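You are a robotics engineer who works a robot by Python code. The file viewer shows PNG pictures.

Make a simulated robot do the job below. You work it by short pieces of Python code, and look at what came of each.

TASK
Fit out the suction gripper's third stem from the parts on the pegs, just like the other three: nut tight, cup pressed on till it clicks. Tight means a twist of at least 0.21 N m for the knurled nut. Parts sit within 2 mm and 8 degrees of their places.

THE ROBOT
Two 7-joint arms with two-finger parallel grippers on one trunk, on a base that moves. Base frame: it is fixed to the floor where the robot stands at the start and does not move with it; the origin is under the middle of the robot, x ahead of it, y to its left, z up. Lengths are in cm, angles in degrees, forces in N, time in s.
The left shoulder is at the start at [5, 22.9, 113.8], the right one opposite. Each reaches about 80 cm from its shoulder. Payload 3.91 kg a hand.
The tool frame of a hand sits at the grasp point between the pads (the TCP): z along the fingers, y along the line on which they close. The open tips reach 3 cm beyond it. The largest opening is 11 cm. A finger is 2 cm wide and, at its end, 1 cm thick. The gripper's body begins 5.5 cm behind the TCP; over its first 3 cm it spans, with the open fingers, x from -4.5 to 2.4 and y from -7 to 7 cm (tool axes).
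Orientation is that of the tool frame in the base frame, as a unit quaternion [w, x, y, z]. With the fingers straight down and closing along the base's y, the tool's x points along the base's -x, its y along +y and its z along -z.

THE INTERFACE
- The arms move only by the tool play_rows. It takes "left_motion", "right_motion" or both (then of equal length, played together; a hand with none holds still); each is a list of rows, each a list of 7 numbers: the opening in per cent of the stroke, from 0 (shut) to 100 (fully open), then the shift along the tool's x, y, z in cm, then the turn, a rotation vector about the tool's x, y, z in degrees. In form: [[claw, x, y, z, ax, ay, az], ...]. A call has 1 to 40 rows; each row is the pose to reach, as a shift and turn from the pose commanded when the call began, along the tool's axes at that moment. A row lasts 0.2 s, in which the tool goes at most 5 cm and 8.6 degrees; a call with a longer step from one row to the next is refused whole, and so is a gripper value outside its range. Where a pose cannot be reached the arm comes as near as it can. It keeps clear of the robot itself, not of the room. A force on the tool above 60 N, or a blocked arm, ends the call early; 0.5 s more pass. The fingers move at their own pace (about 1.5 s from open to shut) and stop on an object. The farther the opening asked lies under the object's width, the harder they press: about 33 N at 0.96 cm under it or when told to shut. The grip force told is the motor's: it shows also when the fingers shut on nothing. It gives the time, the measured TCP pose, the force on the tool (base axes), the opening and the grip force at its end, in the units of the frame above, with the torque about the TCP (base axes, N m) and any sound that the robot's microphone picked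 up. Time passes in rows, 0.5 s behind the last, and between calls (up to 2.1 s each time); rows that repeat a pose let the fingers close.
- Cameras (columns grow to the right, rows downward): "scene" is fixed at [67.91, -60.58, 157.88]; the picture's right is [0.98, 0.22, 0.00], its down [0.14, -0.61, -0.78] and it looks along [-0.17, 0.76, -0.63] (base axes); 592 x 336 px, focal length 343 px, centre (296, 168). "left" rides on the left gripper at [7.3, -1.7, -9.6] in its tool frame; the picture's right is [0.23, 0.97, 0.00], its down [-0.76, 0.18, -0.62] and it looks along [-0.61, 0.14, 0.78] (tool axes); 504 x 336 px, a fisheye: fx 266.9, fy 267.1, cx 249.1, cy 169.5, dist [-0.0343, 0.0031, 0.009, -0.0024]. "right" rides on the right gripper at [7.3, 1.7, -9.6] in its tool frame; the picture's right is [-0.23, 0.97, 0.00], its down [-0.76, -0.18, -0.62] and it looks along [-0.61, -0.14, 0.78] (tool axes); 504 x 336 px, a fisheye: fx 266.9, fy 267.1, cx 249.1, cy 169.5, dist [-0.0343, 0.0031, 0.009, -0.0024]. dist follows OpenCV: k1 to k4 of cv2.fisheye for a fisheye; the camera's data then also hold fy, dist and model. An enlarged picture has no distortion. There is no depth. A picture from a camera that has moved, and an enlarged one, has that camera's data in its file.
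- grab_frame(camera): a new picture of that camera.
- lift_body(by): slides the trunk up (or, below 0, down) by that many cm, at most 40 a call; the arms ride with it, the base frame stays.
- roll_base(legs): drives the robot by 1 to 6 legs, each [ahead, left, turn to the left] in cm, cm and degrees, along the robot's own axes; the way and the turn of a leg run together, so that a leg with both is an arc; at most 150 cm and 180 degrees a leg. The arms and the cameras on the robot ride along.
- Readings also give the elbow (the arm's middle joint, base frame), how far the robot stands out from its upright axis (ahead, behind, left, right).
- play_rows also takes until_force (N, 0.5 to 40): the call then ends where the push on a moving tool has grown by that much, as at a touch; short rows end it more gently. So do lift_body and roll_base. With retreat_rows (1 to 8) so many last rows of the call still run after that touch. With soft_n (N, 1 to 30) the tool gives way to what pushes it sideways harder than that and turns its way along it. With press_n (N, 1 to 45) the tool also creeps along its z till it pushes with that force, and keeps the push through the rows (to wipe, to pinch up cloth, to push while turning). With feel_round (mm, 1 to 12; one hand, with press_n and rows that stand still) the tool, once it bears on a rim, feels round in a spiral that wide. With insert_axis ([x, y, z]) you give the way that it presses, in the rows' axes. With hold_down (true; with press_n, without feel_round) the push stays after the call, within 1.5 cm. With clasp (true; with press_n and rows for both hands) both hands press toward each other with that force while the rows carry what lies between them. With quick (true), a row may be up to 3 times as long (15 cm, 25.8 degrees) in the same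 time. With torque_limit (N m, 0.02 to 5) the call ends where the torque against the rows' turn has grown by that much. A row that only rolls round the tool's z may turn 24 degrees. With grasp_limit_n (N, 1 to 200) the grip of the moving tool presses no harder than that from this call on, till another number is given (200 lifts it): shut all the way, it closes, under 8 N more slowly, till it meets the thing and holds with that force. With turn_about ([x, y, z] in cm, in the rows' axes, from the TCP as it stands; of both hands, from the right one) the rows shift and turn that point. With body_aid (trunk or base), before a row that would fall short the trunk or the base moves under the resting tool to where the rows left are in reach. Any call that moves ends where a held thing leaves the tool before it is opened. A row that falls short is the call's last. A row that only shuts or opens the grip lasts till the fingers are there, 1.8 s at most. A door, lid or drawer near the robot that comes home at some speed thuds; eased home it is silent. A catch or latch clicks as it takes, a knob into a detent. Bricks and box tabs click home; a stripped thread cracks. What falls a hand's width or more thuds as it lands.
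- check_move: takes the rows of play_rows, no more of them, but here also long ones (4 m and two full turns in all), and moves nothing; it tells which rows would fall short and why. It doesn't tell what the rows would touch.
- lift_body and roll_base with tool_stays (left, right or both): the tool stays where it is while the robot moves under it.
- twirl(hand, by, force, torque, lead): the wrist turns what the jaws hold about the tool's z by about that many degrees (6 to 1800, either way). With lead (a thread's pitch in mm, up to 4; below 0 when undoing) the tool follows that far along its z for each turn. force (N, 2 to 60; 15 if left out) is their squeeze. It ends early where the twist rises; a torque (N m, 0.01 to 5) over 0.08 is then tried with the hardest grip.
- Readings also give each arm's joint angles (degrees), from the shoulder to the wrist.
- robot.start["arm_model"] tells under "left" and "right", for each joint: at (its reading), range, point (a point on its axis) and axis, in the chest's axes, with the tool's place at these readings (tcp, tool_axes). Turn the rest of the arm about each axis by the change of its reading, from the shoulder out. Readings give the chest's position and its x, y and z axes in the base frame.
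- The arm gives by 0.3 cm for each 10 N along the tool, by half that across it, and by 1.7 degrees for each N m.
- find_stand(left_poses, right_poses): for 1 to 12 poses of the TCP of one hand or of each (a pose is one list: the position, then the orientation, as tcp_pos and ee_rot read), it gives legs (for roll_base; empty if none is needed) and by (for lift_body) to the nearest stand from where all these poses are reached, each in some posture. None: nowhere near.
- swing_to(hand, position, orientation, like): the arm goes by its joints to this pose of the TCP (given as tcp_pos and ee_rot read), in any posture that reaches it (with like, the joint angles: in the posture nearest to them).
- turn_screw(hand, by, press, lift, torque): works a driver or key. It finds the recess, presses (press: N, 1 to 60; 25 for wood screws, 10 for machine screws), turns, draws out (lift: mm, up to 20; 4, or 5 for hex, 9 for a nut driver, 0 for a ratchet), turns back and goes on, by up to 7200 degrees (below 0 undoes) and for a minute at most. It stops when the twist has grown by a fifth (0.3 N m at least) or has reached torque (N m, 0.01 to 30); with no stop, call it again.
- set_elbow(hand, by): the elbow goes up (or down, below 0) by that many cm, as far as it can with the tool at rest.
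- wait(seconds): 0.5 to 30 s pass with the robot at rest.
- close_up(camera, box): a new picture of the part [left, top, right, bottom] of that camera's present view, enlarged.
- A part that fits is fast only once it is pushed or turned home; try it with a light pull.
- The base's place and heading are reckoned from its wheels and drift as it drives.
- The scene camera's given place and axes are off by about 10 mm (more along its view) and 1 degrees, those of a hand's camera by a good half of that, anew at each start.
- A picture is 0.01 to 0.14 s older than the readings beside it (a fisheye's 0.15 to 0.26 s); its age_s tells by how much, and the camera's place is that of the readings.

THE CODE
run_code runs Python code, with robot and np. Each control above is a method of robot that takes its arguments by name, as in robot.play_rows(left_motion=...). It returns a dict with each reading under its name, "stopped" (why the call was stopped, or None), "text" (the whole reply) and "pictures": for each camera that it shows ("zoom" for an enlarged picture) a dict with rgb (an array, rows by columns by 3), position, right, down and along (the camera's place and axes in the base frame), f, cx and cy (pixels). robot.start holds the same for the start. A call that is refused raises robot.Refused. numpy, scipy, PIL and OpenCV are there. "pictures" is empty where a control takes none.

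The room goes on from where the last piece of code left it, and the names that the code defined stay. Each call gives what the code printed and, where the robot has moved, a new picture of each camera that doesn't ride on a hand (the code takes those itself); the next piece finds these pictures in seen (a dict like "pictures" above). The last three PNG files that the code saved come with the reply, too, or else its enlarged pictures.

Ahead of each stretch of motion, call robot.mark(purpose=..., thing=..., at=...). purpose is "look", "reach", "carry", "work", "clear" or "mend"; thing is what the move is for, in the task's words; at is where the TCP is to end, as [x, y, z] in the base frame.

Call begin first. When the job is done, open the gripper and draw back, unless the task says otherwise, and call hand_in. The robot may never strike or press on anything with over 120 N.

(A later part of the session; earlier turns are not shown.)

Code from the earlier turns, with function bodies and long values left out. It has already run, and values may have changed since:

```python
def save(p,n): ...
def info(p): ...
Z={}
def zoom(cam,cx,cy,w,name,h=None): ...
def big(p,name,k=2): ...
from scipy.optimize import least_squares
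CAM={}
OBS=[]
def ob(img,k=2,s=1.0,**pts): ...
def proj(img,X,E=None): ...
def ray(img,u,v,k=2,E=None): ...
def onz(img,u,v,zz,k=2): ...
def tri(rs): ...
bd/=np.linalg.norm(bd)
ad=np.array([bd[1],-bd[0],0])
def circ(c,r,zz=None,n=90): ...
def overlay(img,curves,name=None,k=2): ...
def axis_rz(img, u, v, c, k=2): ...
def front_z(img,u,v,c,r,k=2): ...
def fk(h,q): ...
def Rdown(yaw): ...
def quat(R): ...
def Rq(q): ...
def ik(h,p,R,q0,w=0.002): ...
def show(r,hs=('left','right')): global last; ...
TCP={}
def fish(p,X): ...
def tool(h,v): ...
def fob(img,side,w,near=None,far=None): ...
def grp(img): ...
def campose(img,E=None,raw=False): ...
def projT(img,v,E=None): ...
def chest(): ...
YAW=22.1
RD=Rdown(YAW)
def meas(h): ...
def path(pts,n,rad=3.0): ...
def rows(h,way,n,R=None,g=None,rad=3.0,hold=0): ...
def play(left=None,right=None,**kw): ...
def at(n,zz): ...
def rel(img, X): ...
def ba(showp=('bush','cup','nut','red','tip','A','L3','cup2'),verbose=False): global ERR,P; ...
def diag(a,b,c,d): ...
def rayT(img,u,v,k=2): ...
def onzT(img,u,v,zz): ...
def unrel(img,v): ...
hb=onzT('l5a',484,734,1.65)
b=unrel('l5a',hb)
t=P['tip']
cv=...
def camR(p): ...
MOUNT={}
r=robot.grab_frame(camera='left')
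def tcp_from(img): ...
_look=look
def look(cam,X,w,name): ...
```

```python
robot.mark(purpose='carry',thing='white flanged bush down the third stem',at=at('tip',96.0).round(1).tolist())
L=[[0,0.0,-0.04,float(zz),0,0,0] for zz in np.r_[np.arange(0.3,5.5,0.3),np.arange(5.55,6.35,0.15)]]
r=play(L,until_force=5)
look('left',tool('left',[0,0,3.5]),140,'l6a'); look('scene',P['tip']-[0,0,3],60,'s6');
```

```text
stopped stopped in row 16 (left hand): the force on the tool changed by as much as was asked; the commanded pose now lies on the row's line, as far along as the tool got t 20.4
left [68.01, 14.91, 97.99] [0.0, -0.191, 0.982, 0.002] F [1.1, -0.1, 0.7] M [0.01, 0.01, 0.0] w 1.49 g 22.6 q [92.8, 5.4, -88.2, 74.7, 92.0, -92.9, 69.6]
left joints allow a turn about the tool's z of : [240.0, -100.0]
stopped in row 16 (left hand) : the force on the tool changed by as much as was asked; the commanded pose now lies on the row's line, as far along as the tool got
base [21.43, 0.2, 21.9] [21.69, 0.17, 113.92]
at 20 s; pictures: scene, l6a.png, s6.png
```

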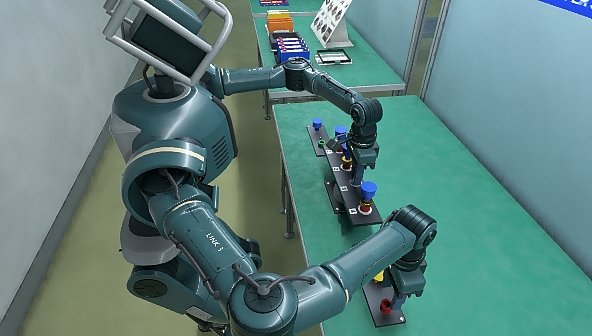

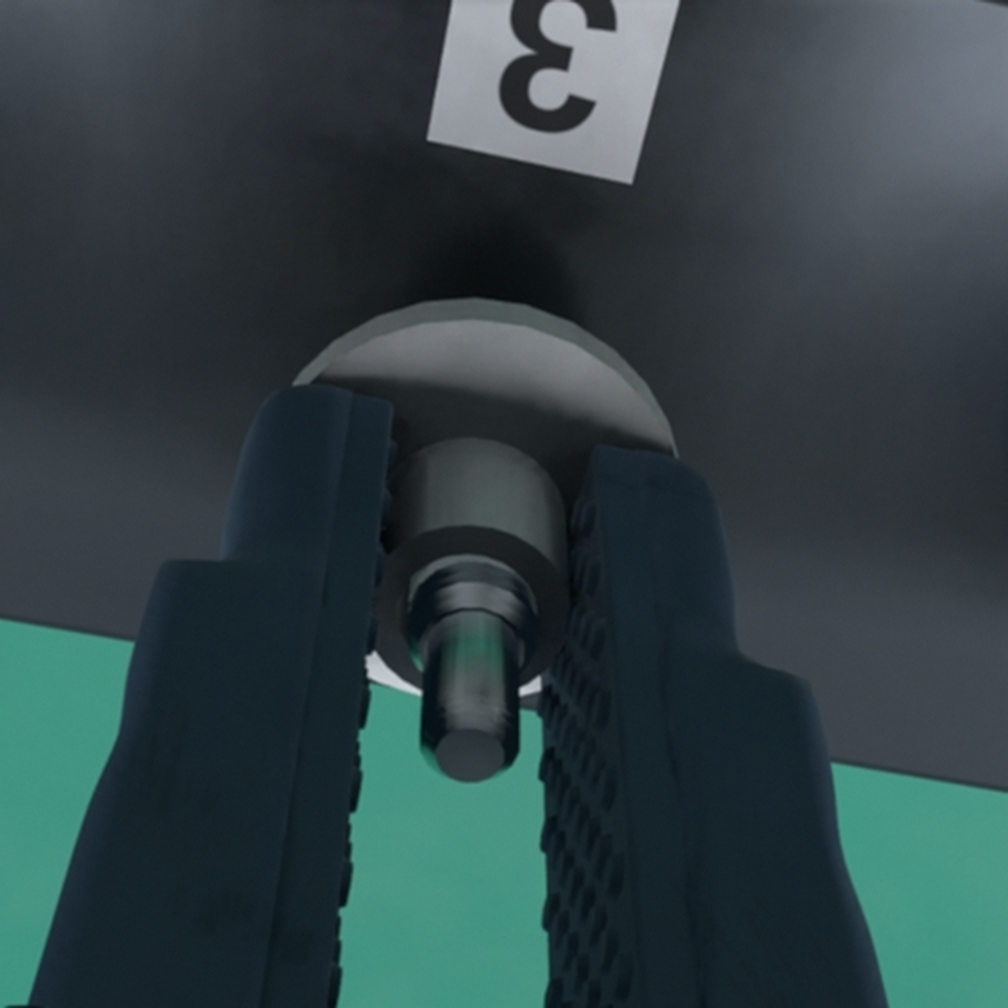

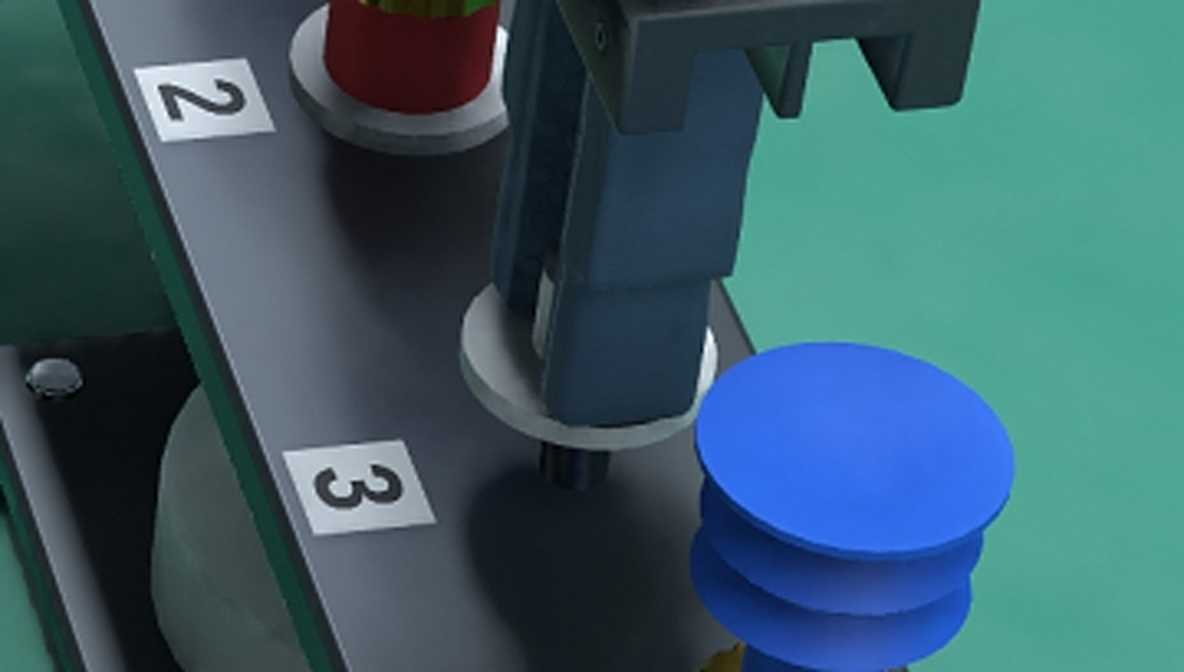

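```python
print(TCP['l6a'][0],rel('l6a',P['tip']))
# label corners as extra points
ob('l5b',L3c=(505,307),L3d=(440,292)); ob('l5a',L3c=(613,182),L3d=(446,143)); ob('l6a',L3c=(632,185),L3d=(426,139),tip=(469,755))
ob('s6',L3c=(403,440),L3d=(437,524)); ob('r1b',L3c=(545,554),L3d=(484,568))
ba(showp=('tip','L3','L3c','L3d'))
print(rel('l6a',P['tip']),onzT('l6a',468,612,1.68))
b=unrel('l6a',[0,-.015,1.68]); t=P['tip']
cv=[circ(b,.525),circ(b,.79),circ(b,1.81,b[2]-1.5),circ(b,1.81,b[2]-1.8),circ(t,.48,P['L3'][2]-.03),circ(t,.25),circ(t,.48,P['L3'][2]+3.9)]
overlay('l6a',cv); overlay('s6',cv)
```

```text
[68.06691441 14.96180149 97.94780818] [0.17243102 0.09664754 0.13443269]
rms 0.79 fing 3.4
left[61.78, 10.72, 111.48] [ 0.04 -0.05 -0.03 -0.02  0.01 -0.03] 
left[61.98, 10.59, 107.49] [-0.13 -0.03 -0.16 -0.03  0.01  0.02] 
tip [67.93 14.98 97.87] [0.03 0.02 0.06]
L3 [64.97 13.74 92.46] [0.03 0.03 0.06]
L3c [65.47 14.94 92.42] [0.03 0.02 0.06]
L3d [66.16 13.25 92.43] [0.03 0.02 0.06]
big ('z2', 'cup', 232.0, 53.0, 1.0) [-2.8 -1. ]
big ('r1b', 'L3d', 242.0, 284.0, 1.0) [ 1.7 -3.5]
[-0.02068827  0.05200132 -0.08914548] [0.01759072 0.00172949 1.68      ]
at 20 s; pictures: l6a_o.png, s6_o.png
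```

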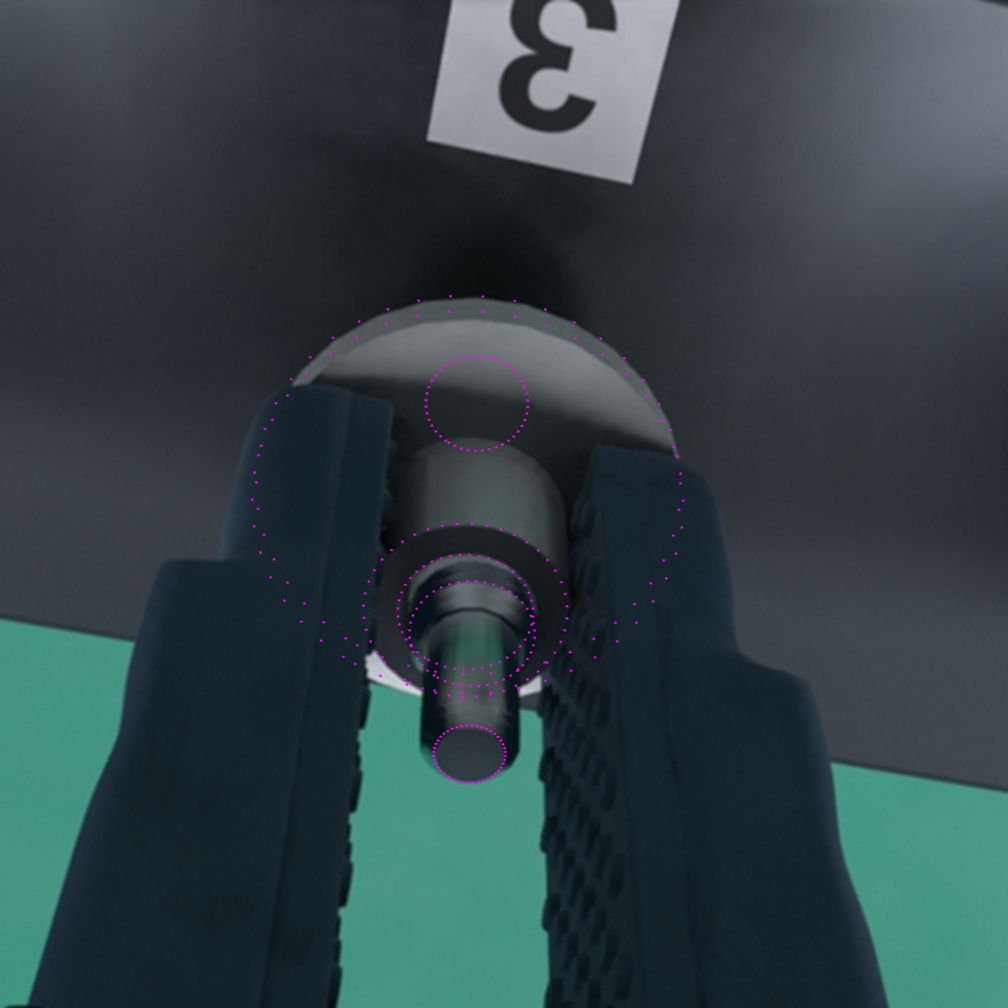

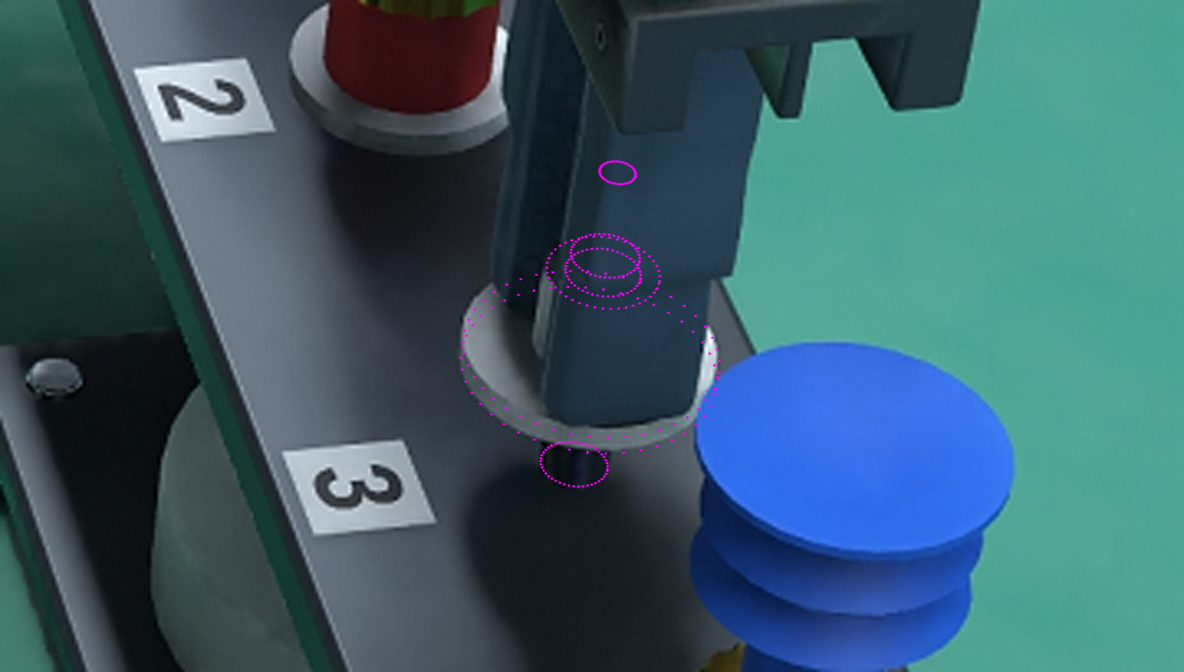

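```python
OBS[:]=[o for o in OBS if not(o[0]=='r1b' and o[1] in('L3c','L3d'))]
L=[[0,0.0,0.05,float(zz),0,0,0] for zz in np.r_[0.0,0.1,0.25,np.arange(0.5,1.6,0.25),np.arange(1.65,2.35,0.13)]]
r=play(L,until_force=7)
look('left',tool('left',[0,0,3.5]),140,'l7a'); look('scene',P['tip']-[0,0,3],60,'s7');
```

```text
stopped stopped in row 14 (left hand): the force on the tool changed by as much as was asked; the commanded pose now lies on the row's line, as far along as the tool got t 24.0
left [67.85, 15.06, 95.8] [0.0, -0.191, 0.982, 0.002] F [-0.2, 0.4, 1.2] M [-0.06, 0.02, 0.02] w 1.49 g 22.1 q [90.8, 5.6, -89.1, 75.1, 90.4, -91.4, 69.7]
left joints allow a turn about the tool's z of : [240.0, -100.0]
stopped in row 14 (left hand) : the force on the tool changed by as much as was asked; the commanded pose now lies on the row's line, as far along as the tool got
base [21.43, 0.19, 21.9] [21.7, 0.16, 113.92]
at 24 s; pictures: scene, l7a.png, s7.png
```

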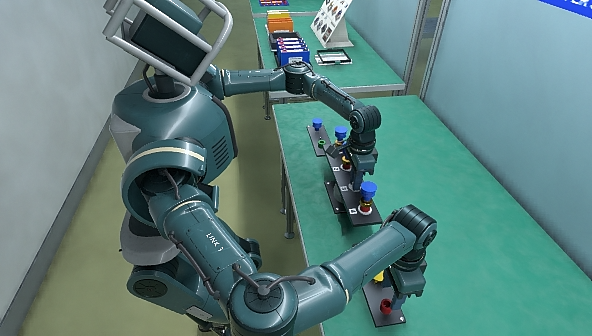

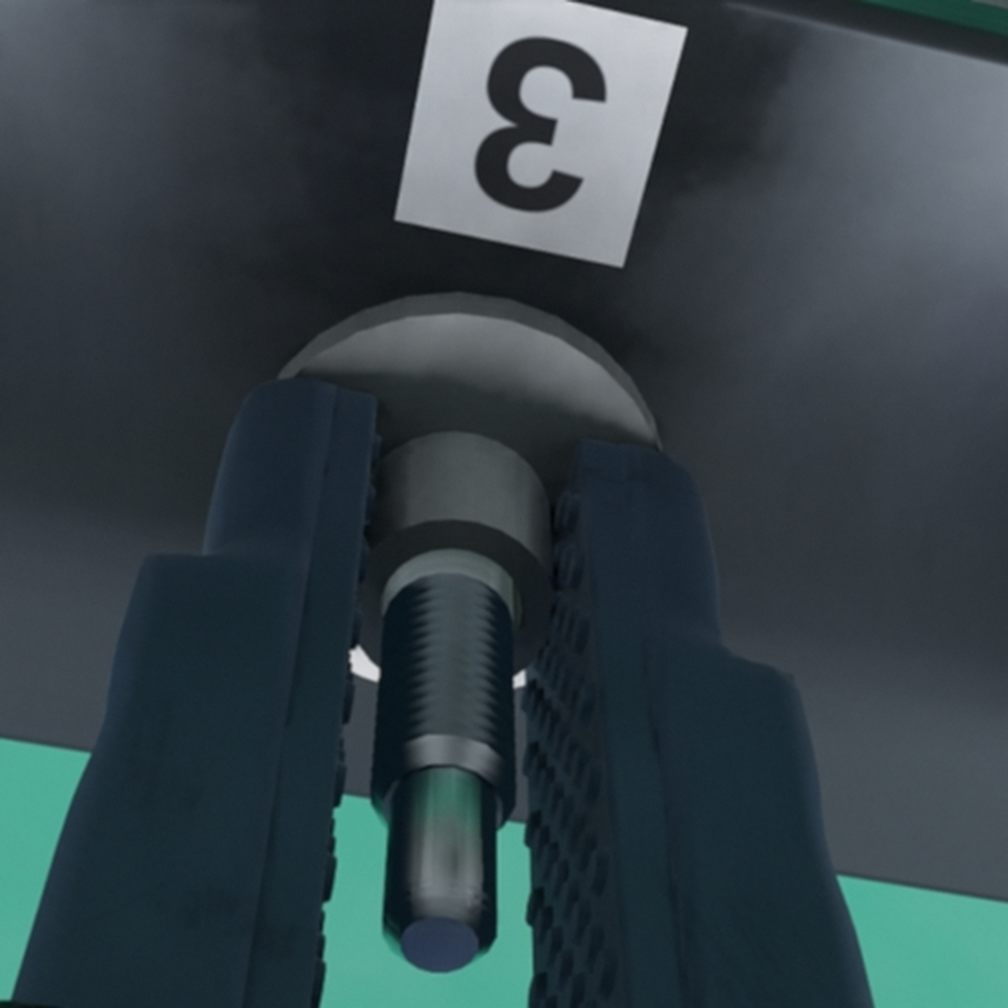

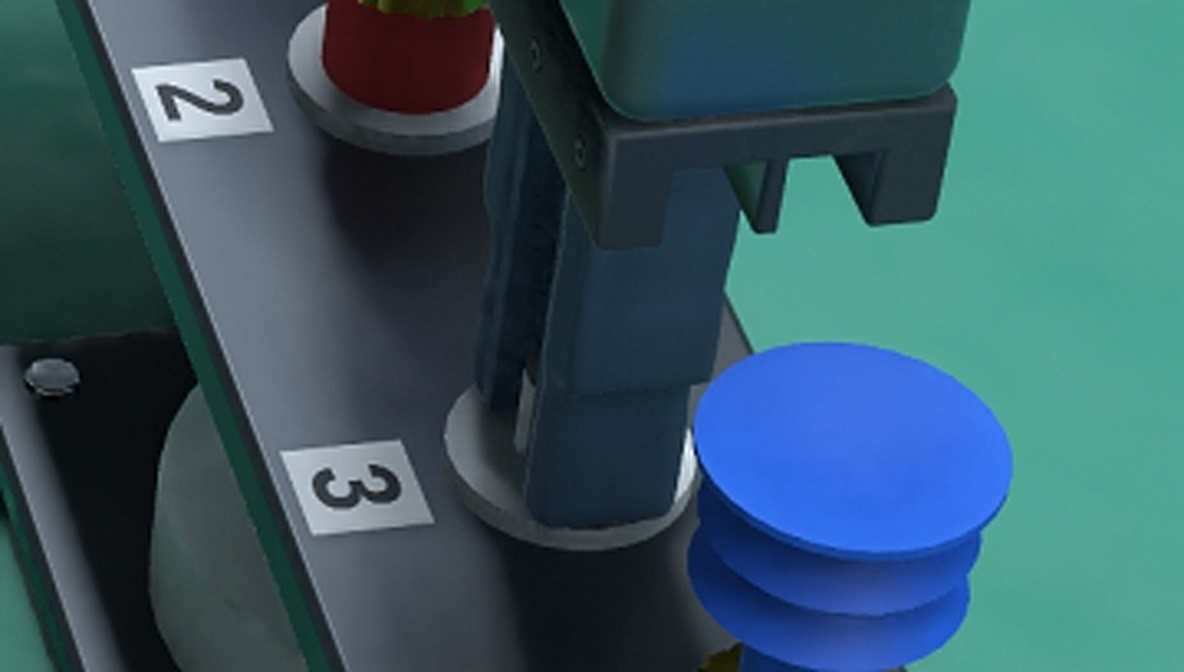

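```python
ob('l7a',L3c=(623,268),L3d=(394,219),tip=(439,945)); ba(showp=('tip','red','cup'))
p0,_=meas('left'); tg=at('cup',95.5)
L=rows('left',[[p0[0],p0[1],108],at('cup',108),tg],22,RD,g=[30]*6+[52]*16,rad=5)
L=[[30.,0,0,0,0,0,0]]+L
print(robot.check_move(left_motion=L)['text'])
robot.mark(purpose='clear',thing='white flanged bush; on toward the blue cup',at=tg.round(1).tolist())
play(L)
d=rel('r3p',P['red']); print(d); p0,R0=meas('right'); tg=p0+R0@(d-[0,0,1.5])
robot.mark(purpose='reach',thing='red sleeve',at=tg.round(1).tolist())
Rr=rows('right',[tg],6); Rr+=[[0.]+Rr[-1][1:]]*2
play(None,Rr,grasp_limit_n=25)
look('right',tool('right',[0,0,2.5]),120,'r8p'); look('left',P['cup']-[0,0,1],170,'l8p'); look('scene',P['tip']-[0,0,3],60,'s8');
```

```text
rms 0.72 fing 3.4
left[61.98, 10.59, 107.49] [-0.14 -0.03 -0.15 -0.02  0.02  0.01] 
left[61.82, 10.61, 105.4] [-0.    0.02 -0.03 -0.   -0.01  0.  ] 
tip [67.93 14.98 97.88] [0.03 0.02 0.06]
red [ 78.63 -16.28  87.71] [0.04 0.04 0.07]
cup [49.99 52.98 89.91] [0.03 0.04 0.07]
every row is in reach
stopped None t 29.2
left [50.04, 52.9, 95.44] [0.0, -0.191, 0.982, 0.002] F [0.0, 0.6, 0.4] M [-0.02, 0.02, -0.01] w 5.71 g 0.1 q [90.3, 67.7, -89.1, 95.8, 90.0, -91.2, 28.3]
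left joints allow a turn about the tool's z of : [200.0, -140.0]
base [21.43, 0.19, 21.9] [21.7, 0.17, 113.9]
[0.16756029 0.01745101 6.34743488]
stopped None t 31.8
right [78.76, -16.21, 89.16] [-0.001, -0.19, 0.982, 0.0] F [0.2, -0.4, -0.1] M [-0.02, 0.01, -0.01] w 2.47 g 22.8 q [90.8, 63.6, -101.3, 94.4, -90.5, 79.4, -149.1]
left_mean force : [0.16, -0.08, -0.03]
right_mean force : [0.01, 0.2, -0.24]
right joints allow a turn about the tool's z of : [320.0, -20.0]
base [21.43, 0.2, 21.9] [21.7, 0.17, 113.9]
at 32 s; pictures: scene, r8p.png, l8p.png, s8.png
```

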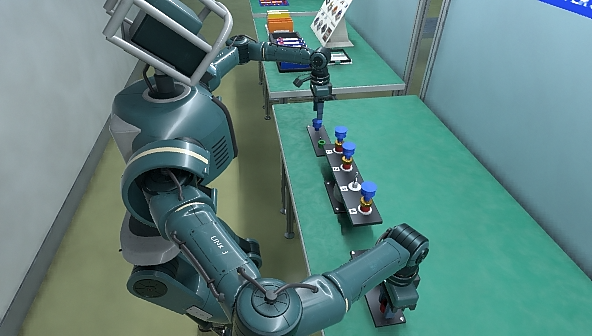

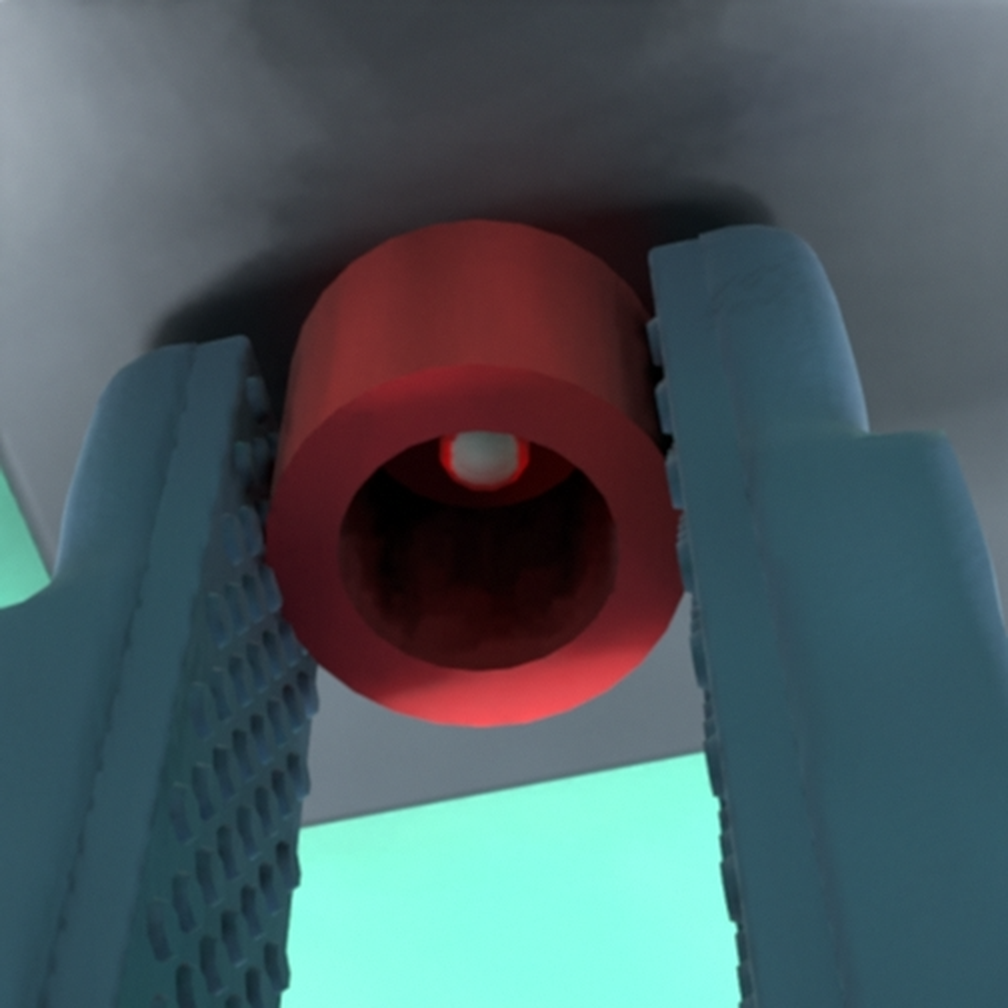

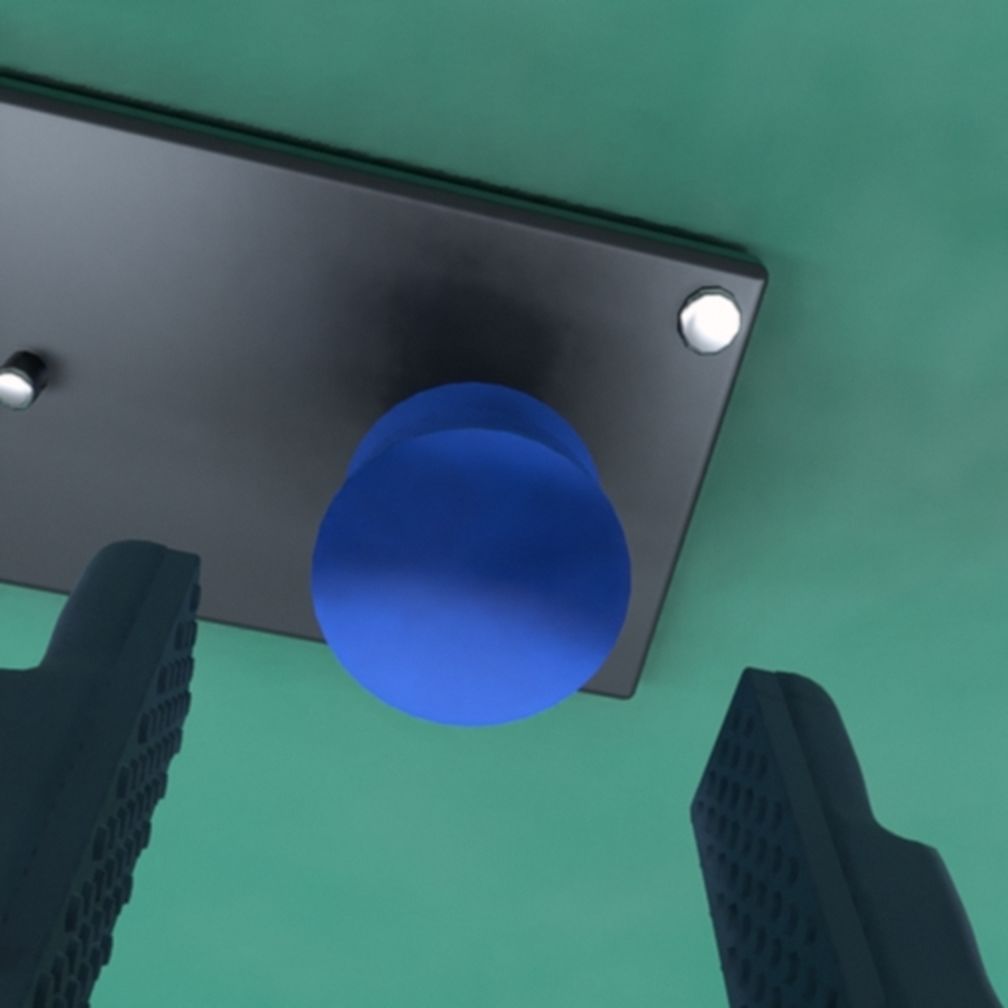

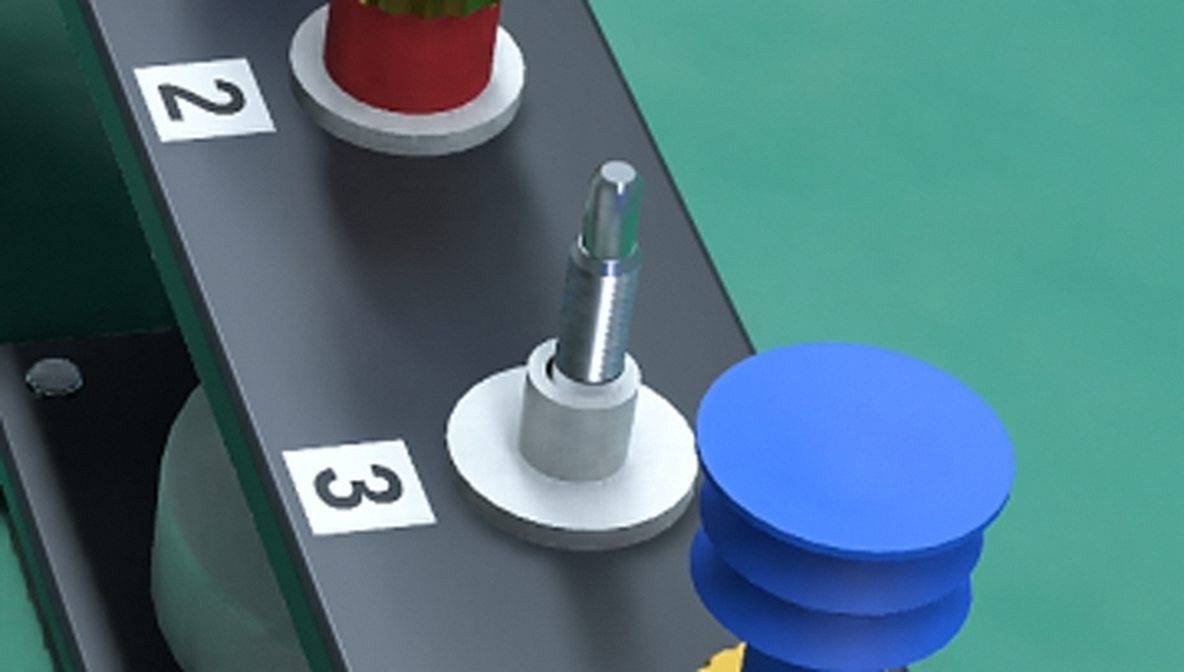

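```python
p0,_=meas('right'); tg=at('tip',102.2)
Rr=rows('right',[[p0[0],p0[1],107.0],at('tip',107.0),tg],20,RD,rad=7)
print(robot.check_move(right_motion=Rr)['text'])
robot.mark(purpose='carry',thing='red sleeve to the third stem',at=tg.round(1).tolist())
play(None,Rr)
look('right',tool('right',[0,0,5.5]),140,'r9a'); look('right',P['L3'],300,'r9b'); look('scene',P['tip']-[0,0,1],60,'s9');
```

```text
every row is in reach
stopped None t 36.2
right [67.75, 15.03, 101.97] [-0.002, -0.19, 0.982, 0.0] F [-0.4, -0.1, 0.0] M [0.01, 0.01, -0.02] w 2.47 g 22.4 q [102.1, 17.1, -94.0, 83.9, -78.4, 90.9, -113.5]
right joints allow a turn about the tool's z of : [310.0, -60.0]
base [21.43, 0.2, 21.9] [21.73, 0.16, 114.0]
at 36 s; pictures: scene, r9a.png, r9b.png, s9.png
```

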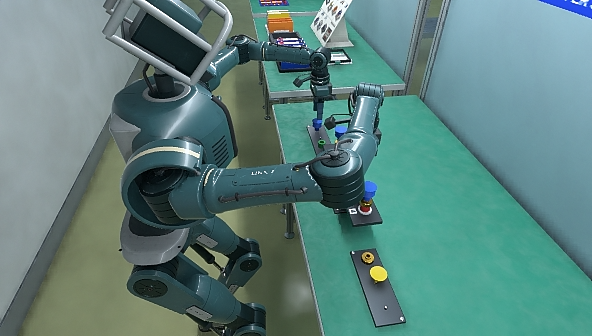

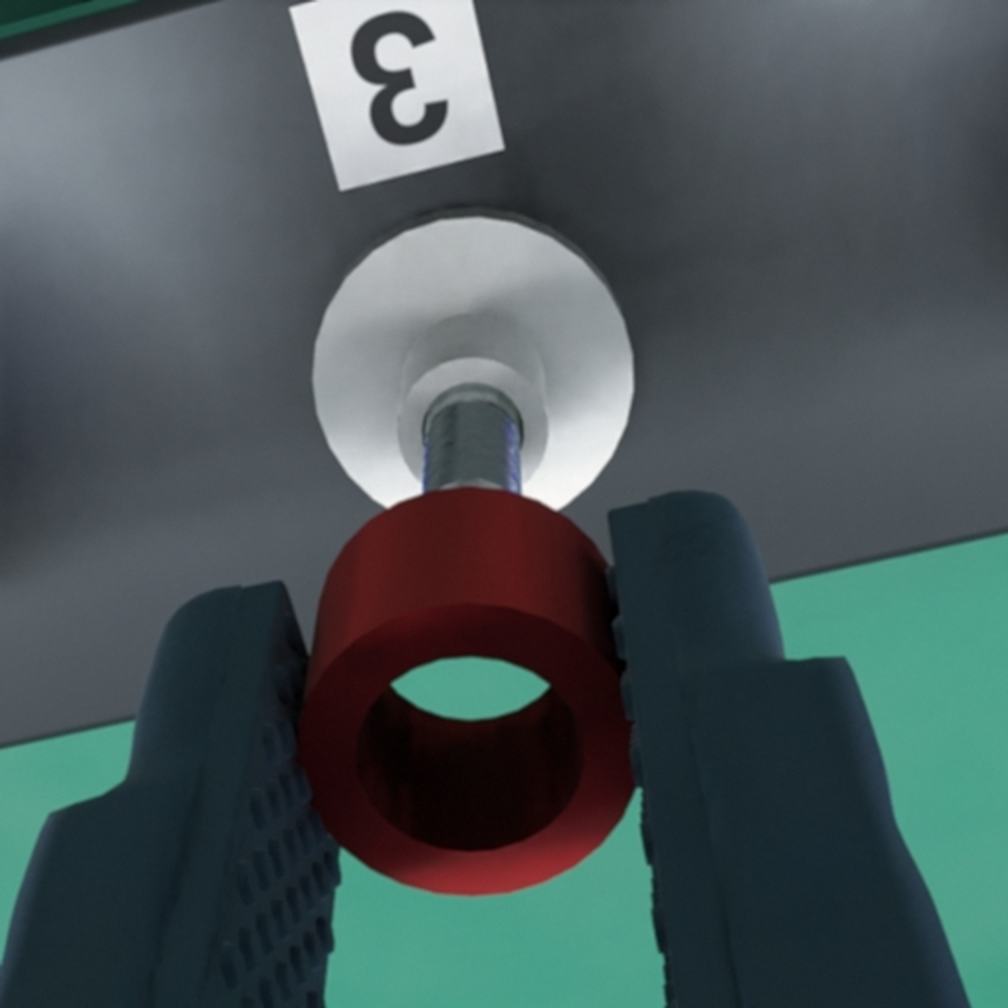

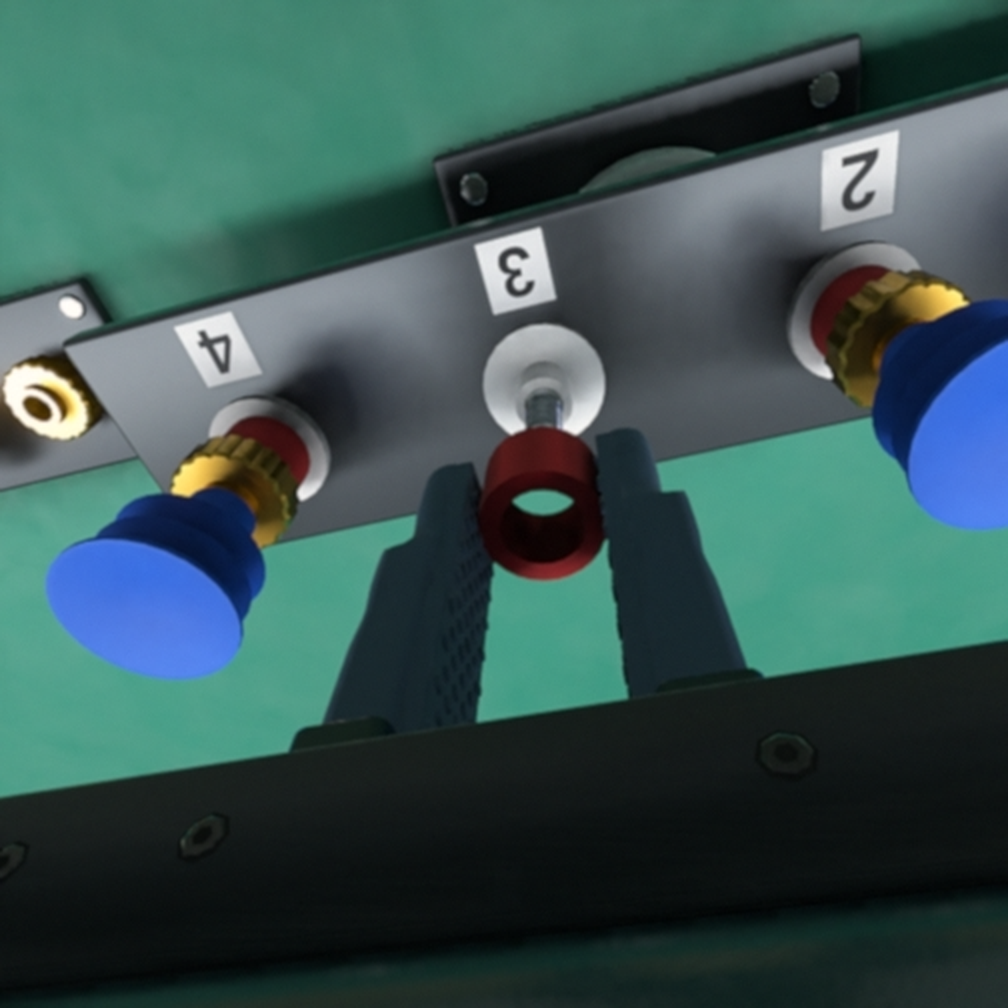

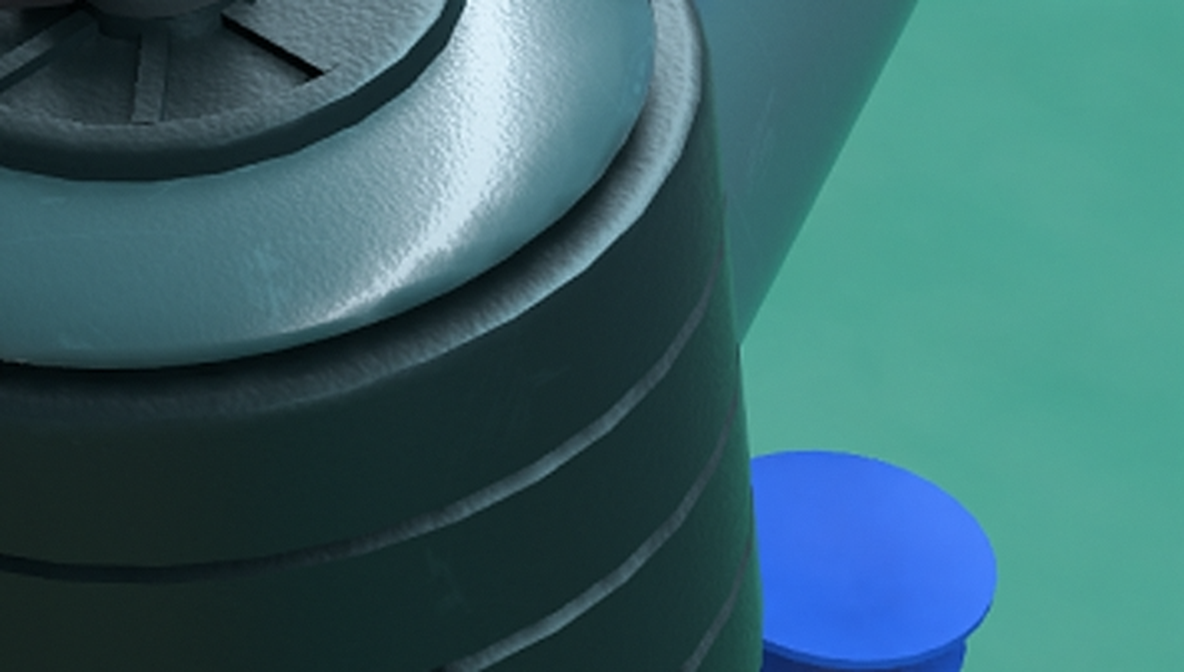

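```python
from scipy.ndimage import map_coordinates, gaussian_filter
ob('r9b',L4=diag((174,325),(230,311),(263,373),(208,388)),L3=diag((474,244),(541,227),(557,298),(493,315)),L2=diag((822,150),(900,130),(894,211),(821,230)),b1=(824,90),b2=(473,189),C=(71,307))
ob('r9a',L3c=(505,149),L3d=(340,191))
ba(showp=('tip','L3','nut'))
def edges(img,pf,cs,span=4):
    # cs: list of (dz, r, a0, a1); pf(dz,r,angles)->pixels
    im=gaussian_filter(np.sqrt(np.asarray(Z[img]['rgb'],float)),(0.7,0.7,0)); out=[]
    for dz,rr,a0,a1 in cs:
        a=np.radians(np.arange(a0,a1,3.)); uv=pf(dz,rr,a); tg_=pf(dz,rr,a+.01)-uv; n=np.stack([tg_[:,1],-tg_[:,0]],1); n/=np.linalg.norm(n,axis=1)[:,None]
        s=np.arange(-span,span+.01,.2); pts=uv[:,None]+s[None,:,None]*n[:,None]
        v=np.stack([map_coordinates(im[...,c],[pts[...,1]-.5,pts[...,0]-.5],order=3,mode='nearest') for c in range(3)],-1)
        g=np.linalg.norm(np.gradient(v,axis=1),axis=2); j=g.argmax(1); ok=(j>1)&(j<len(s)-2)
        out.append(pts[np.arange(len(a)),j][ok])
    return out
def fitT(img,c,cs,span=4,up=None):
    # circles level in the tool frame; heights fixed; each gets own centre and radius
    pf=lambda dz,rr,a: projT(img,np.stack([c[0]+rr*np.cos(a),c[1]+rr*np.sin(a),c[2]+dz+0*a],1)); res=[]
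    for (dz,rr,a0,a1),e in zip(cs,edges(img,pf,cs,span)):
        X=np.array([onzT(img,2*u,2*v,c[2]+dz)[:2] for u,v in e]); free=a1-a0>200
        s=least_squares(lambda x:np.r_[np.linalg.norm(X-x[:2],axis=1)-(x[2] if free else rr),1e-4*(x[2]-rr)],[c[0],c[1],rr],loss='soft_l1',f_scale=.01)
        print(img,'z',round(c[2]+dz,2),'xy r',s.x.round(3),'n',len(X),'mad',np.median(np.abs(s.fun)).round(3)); res.append(s.x)
    return res
d=rel('r3p',P['red']); fitT('r3p',d,[(0,.84,0,360),(0,1.27,0,360),(2.0,1.27,-70,50)])
fitT('r8p',[0,0,1.5],[(0,.84,0,360),(0,1.27,0,360),(2.0,1.27,-45,65)],6)
fitT('r9a',[0,0,1.5],[(0,.84,0,360),(0,1.27,0,360),(2.0,1.27,-45,65),(2.0,.84,155,230)],6)
t=rel('r9a',at('tip',P['L3c'][2]+.3-.02)); print('stem',t,rel('r9a',P['tip']))
fitT('r9a',t,[(0,1.8,-125,150),(-1.5,.78,-100,125)],3)
overlay('r9a',[unrel('r9a',circ([0,0,1.5],.84)),unrel('r9a',circ([0,0,1.5],1.27)),unrel('r9a',circ([0,0,3.5],1.27)),unrel('r9a',circ([0,0,3.5],.84)),unrel('r9a',circ(t,1.8)),unrel('r9a',circ(t-[0,0,1.5],.78))])
```

```text
rms 0.74 fing 3.4
left[61.82, 10.61, 105.4] [-0.01  0.   -0.03 -0.01 -0.01  0.01] 
right[60.37, 13.79, 111.57] [0.04 0.05 0.06 0.   0.02 0.03] 
tip [67.92 14.97 97.88] [0.03 0.02 0.06]
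L3 [64.95 13.74 92.45] [0.03 0.02 0.06]
nut [73.68 -4.11 87.42] [0.04 0.03 0.06]
r3p z 6.35 xy r [0.148 0.022 0.851] n 120 mad 0.003
r3p z 6.35 xy r [0.143 0.023 1.308] n 116 mad 0.003
r3p z 8.35 xy r [0.191 0.021 1.27 ] n 40 mad 0.006
r8p z 1.5 xy r [-0.036 -0.004  0.812] n 96 mad 0.013
r8p z 1.5 xy r [-0.043 -0.033  1.265] n 86 mad 0.015
r8p z 3.5 xy r [-0.03  -0.015  1.27 ] n 37 mad 0.006
r9a z 1.5 xy r [-0.096 -0.027  0.871] n 86 mad 0.005
r9a z 1.5 xy r [-0.096 -0.036  1.303] n 80 mad 0.01
r9a z 3.5 xy r [-0.047 -0.018  1.27 ] n 37 mad 0.005
Traceback (most recent call last):
  File "code28", line 26, in <module>
    fitT('r9a',[0,0,1.5],[(0,.84,0,360),(0,1.27,0,360),(2.0,1.27,-45,65),(2.0,.84,155,230)],6)
    ~~~~^^^^^^^^^^^^^^^^^^^^^^^^^^^^^^^^^^^^^^^^^^^^^^^^^^^^^^^^^^^^^^^^^^^^^^^^^^^^^^^^^^^^^^
  File "code28", line 21, in fitT
    s=least_squares(lambda x:np.r_[np.linalg.norm(X-x[:2],axis=1)-(x[2] if free else rr),1e-4*(x[2]-rr)],[c[0],c[1],rr],loss='soft_l1',f_scale=.01)
  File "code28", line 21, in <lambda>
    s=least_squares(lambda x:np.r_[np.linalg.norm(X-x[:2],axis=1)-(x[2] if free else rr),1e-4*(x[2]-rr)],[c[0],c[1],rr],loss='soft_l1',f_scale=.01)
                                                  ~^~~~~~
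ValueError: operands could not be broadcast together with shapes (0,) (2,)
at 36 s; pictures: none, as the robot has not moved
```

```python
fitT('r3p',d,[(0,.85,0,360),(0,1.305,0,360),(2.0,1.305,-70,50)],3)
fitT('r8p',[-.08,-.02,1.5],[(0,.85,0,360),(0,1.305,0,360),(2.0,1.305,-45,65)],5)
fitT('r9a',[-.08,-.02,1.5],[(0,.85,0,360),(0,1.305,0,360),(2.0,1.305,-45,65),(2.0,.85,155,230)],5)
t=rel('r9a',at('tip',P['L3c'][2]+.3-.02)); print('stem',t,rel('r9a',P['tip']))
fitT('r9a',t,[(0,1.82,-125,150),(-1.5,.8,-100,125)],3)
c=np.array([-.08,-.02,1.5]); e=np.array([0,0,1.])
overlay('r9a',[unrel('r9a',x) for x in [circ(c,.85),circ(c,1.305),circ(c+2*e,1.305),circ(c+2*e,.85),circ(t,1.82),circ(t-1.5*e,.8)]])
```

```text
r3p z 6.35 xy r [0.149 0.022 0.851] n 120 mad 0.002
r3p z 6.35 xy r [0.144 0.023 1.308] n 117 mad 0.003
r3p z 8.35 xy r [0.152 0.027 1.305] n 40 mad 0.003
r8p z 1.5 xy r [-0.111 -0.031  0.87 ] n 118 mad 0.003
r8p z 1.5 xy r [-0.109 -0.03   1.319] n 111 mad 0.006
r8p z 3.5 xy r [-0.069 -0.022  1.305] n 37 mad 0.003
r9a z 1.5 xy r [-0.103 -0.028  0.875] n 120 mad 0.004
r9a z 1.5 xy r [-0.107 -0.032  1.312] n 110 mad 0.004
r9a z 3.5 xy r [-0.086 -0.024  1.305] n 37 mad 0.003
r9a z 3.5 xy r [-0.13  -0.034  0.85 ] n 25 mad 0.003
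stem [-1.17633061e-01 -8.52721623e-03  9.37169285e+00] [-0.1207709  -0.01281182  4.18591164]
r9a z 9.37 xy r [-0.109 -0.013  1.816] n 92 mad 0.002
r9a z 7.87 xy r [-0.07  -0.007  0.799] n 74 mad 0.002
at 36 s; pictures: r9a_o.png
```

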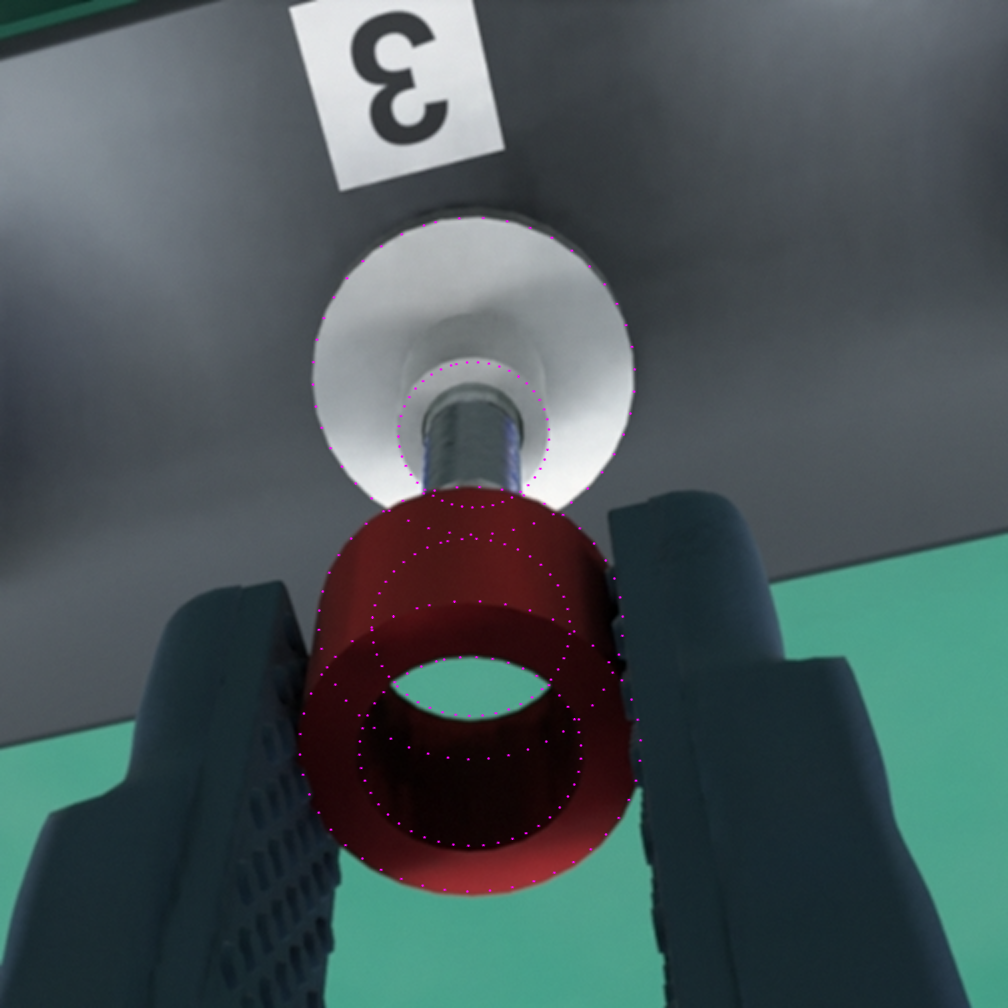

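```python
robot.mark(purpose='carry',thing='red sleeve down over the bush on the third stem',at=at('tip',96.2).round(1).tolist())
Rr=[[0,-0.03,0.02,float(zz),0,0,0] for zz in np.r_[0.2,np.arange(0.55,4.0,0.42),np.arange(4.15,5.7,0.22),np.arange(5.82,6.45,0.13)]]
r=play(None,Rr,until_force=7)
look('right',tool('right',[0,0,3.5]),150,'r10a');
```

```text
stopped stopped in row 23 (right hand): the force on the tool changed by as much as was asked; the commanded pose now lies on the row's line, as far along as the tool got t 41.5
right [67.87, 14.99, 96.17] [-0.001, -0.19, 0.982, 0.0] F [0.3, -0.5, 0.4] M [-0.01, 0.0, -0.02] w 2.47 g 22.4 q [96.7, 17.3, -97.0, 85.1, -83.2, 85.7, -112.8]
right joints allow a turn about the tool's z of : [290.0, -60.0]
stopped in row 23 (right hand) : the force on the tool changed by as much as was asked; the commanded pose now lies on the row's line, as far along as the tool got
base [21.43, 0.2, 21.9] [21.72, 0.16, 113.99]
at 42 s; pictures: scene, r10a.png
```

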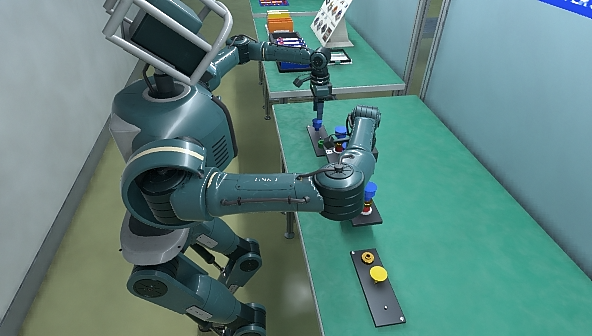

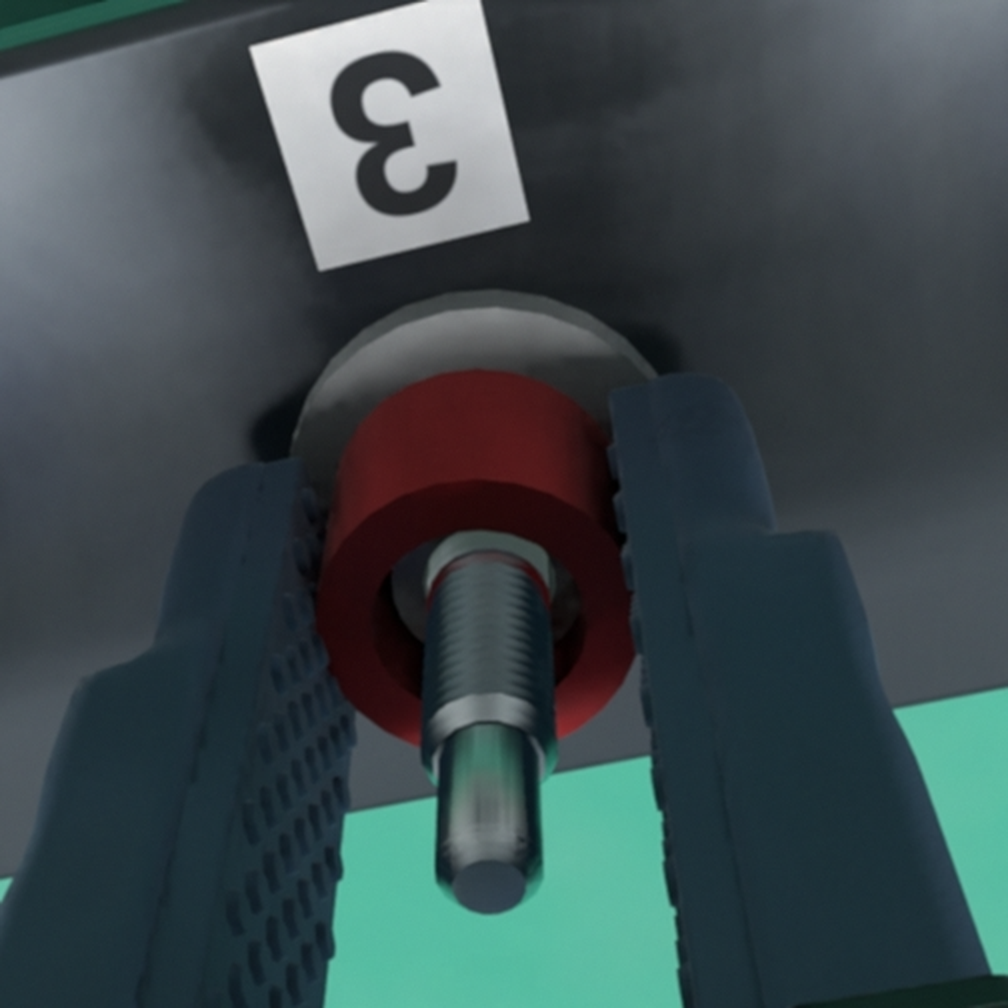

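```python
ob('r10a',L3c=(530,220),L3d=(319,271),tip=(489,887)); ob('l8p',A=(710,320)); ob('l8p',s=3,cup=(471,575)); ob('sR',s=3,yel=(600,266)); ob('l1b',s=3,yel=(296,742))
fob('r10a',-1,2.47,(300,457)); fob('r10a',1,2.47,(609,391))
ba(showp=('tip','nut','yel','cup'))
print('yel-nut',(P['yel']-P['nut'])@ad,(P['yel']-P['nut'])@bd,axis_rz('sR',507,250,P['yel']),axis_rz('sR',692,283,P['yel']))
print('flange top in tool',rel('r10a',at('tip',P['L3c'][2]+.28)))
for img in ('r10a','l7a'):
    t,_=campose(img); u=(t-P['tip']); a0=np.arctan2(u[1],u[0])
    for da in (-.5,-.35,.35,.5):
        zz=np.arange(94.6,95.95,.005); pts=np.stack([P['tip'][0]+.49*np.cos(a0+da)+0*zz,P['tip'][1]+.49*np.sin(a0+da)+0*zz,zz],1); uv=proj(img,pts)
        v=map_coordinates(np.asarray(Z[img]['rgb'],float).mean(2),[uv[:,1]-.5,uv[:,0]-.5]); v=v-np.polyval(np.polyfit(zz-95,v,3),zz-95)
        ps=np.arange(.08,.4,.002); print(img,ps[np.argmax([abs((v*np.exp(2j*np.pi*zz/p)).sum()) for p in ps])].round(3),end='; ')
```

```text
rms 0.76 fing 3.4
right[60.38, 13.78, 105.76] [ 0.11 -0.   -0.07 -0.01 -0.04 -0.  ] 
left[44.16, 48.6, 105.1] [-0.09  0.    0.01 -0.01  0.03  0.02] 
tip [67.9  14.96 97.92] [0.03 0.02 0.06]
nut [73.66 -4.11 87.44] [0.03 0.03 0.06]
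yel [76.43 -8.97 87.86] [0.06 0.07 0.11]
cup [50.   52.97 89.91] [0.03 0.03 0.07]
big ('z2', 'cup', 232.0, 53.0, 1.0) [-2.8 -1. ]
yel-nut 0.72668061472552 -5.5395537669703 (np.float64(1.993), np.float64(87.42)) (np.float64(1.928), np.float64(88.43))
flange top in tool [-0.02390191  0.07447743  3.42421042]
r10a 0.15; r10a 0.15; r10a 0.148; r10a 0.15; l7a 0.15; l7a 0.152; l7a 0.15; l7a 0.15;
at 42 s; pictures: none, as the robot has not moved
```

```python
p0,_=meas('right'); tg=at('nut',93.0); RN=Rdown(YAW-40)
Rr=rows('right',[[p0[0],p0[1],107.5],at('nut',107.5),tg],20,RN,g=39,rad=5)
Rr=[[39.,0,0,0,0,0,0]]+Rr
print(robot.check_move(right_motion=Rr)['text'])
robot.mark(purpose='reach',thing='knurled nut (letting go of the red sleeve)',at=tg.round(1).tolist())
play(None,Rr)
look('right',P['nut'],170,'r11'); look('scene',P['nut']+[0,2,6],200,'s11');
```

```text
every row is in reach
stopped None t 46.3
right [73.53, -4.16, 92.85] [0.003, 0.153, 0.988, -0.001] F [-0.2, 0.4, 0.1] M [-0.05, -0.04, 0.0] w 4.29 g 0.2 q [95.4, 49.7, -100.5, 101.5, -88.1, 83.1, -89.2]
right joints allow a turn about the tool's z of : [260.0, -80.0]
base [21.43, 0.2, 21.9] [21.68, 0.08, 113.87]
at 46 s; pictures: scene, r11.png, s11.png
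```

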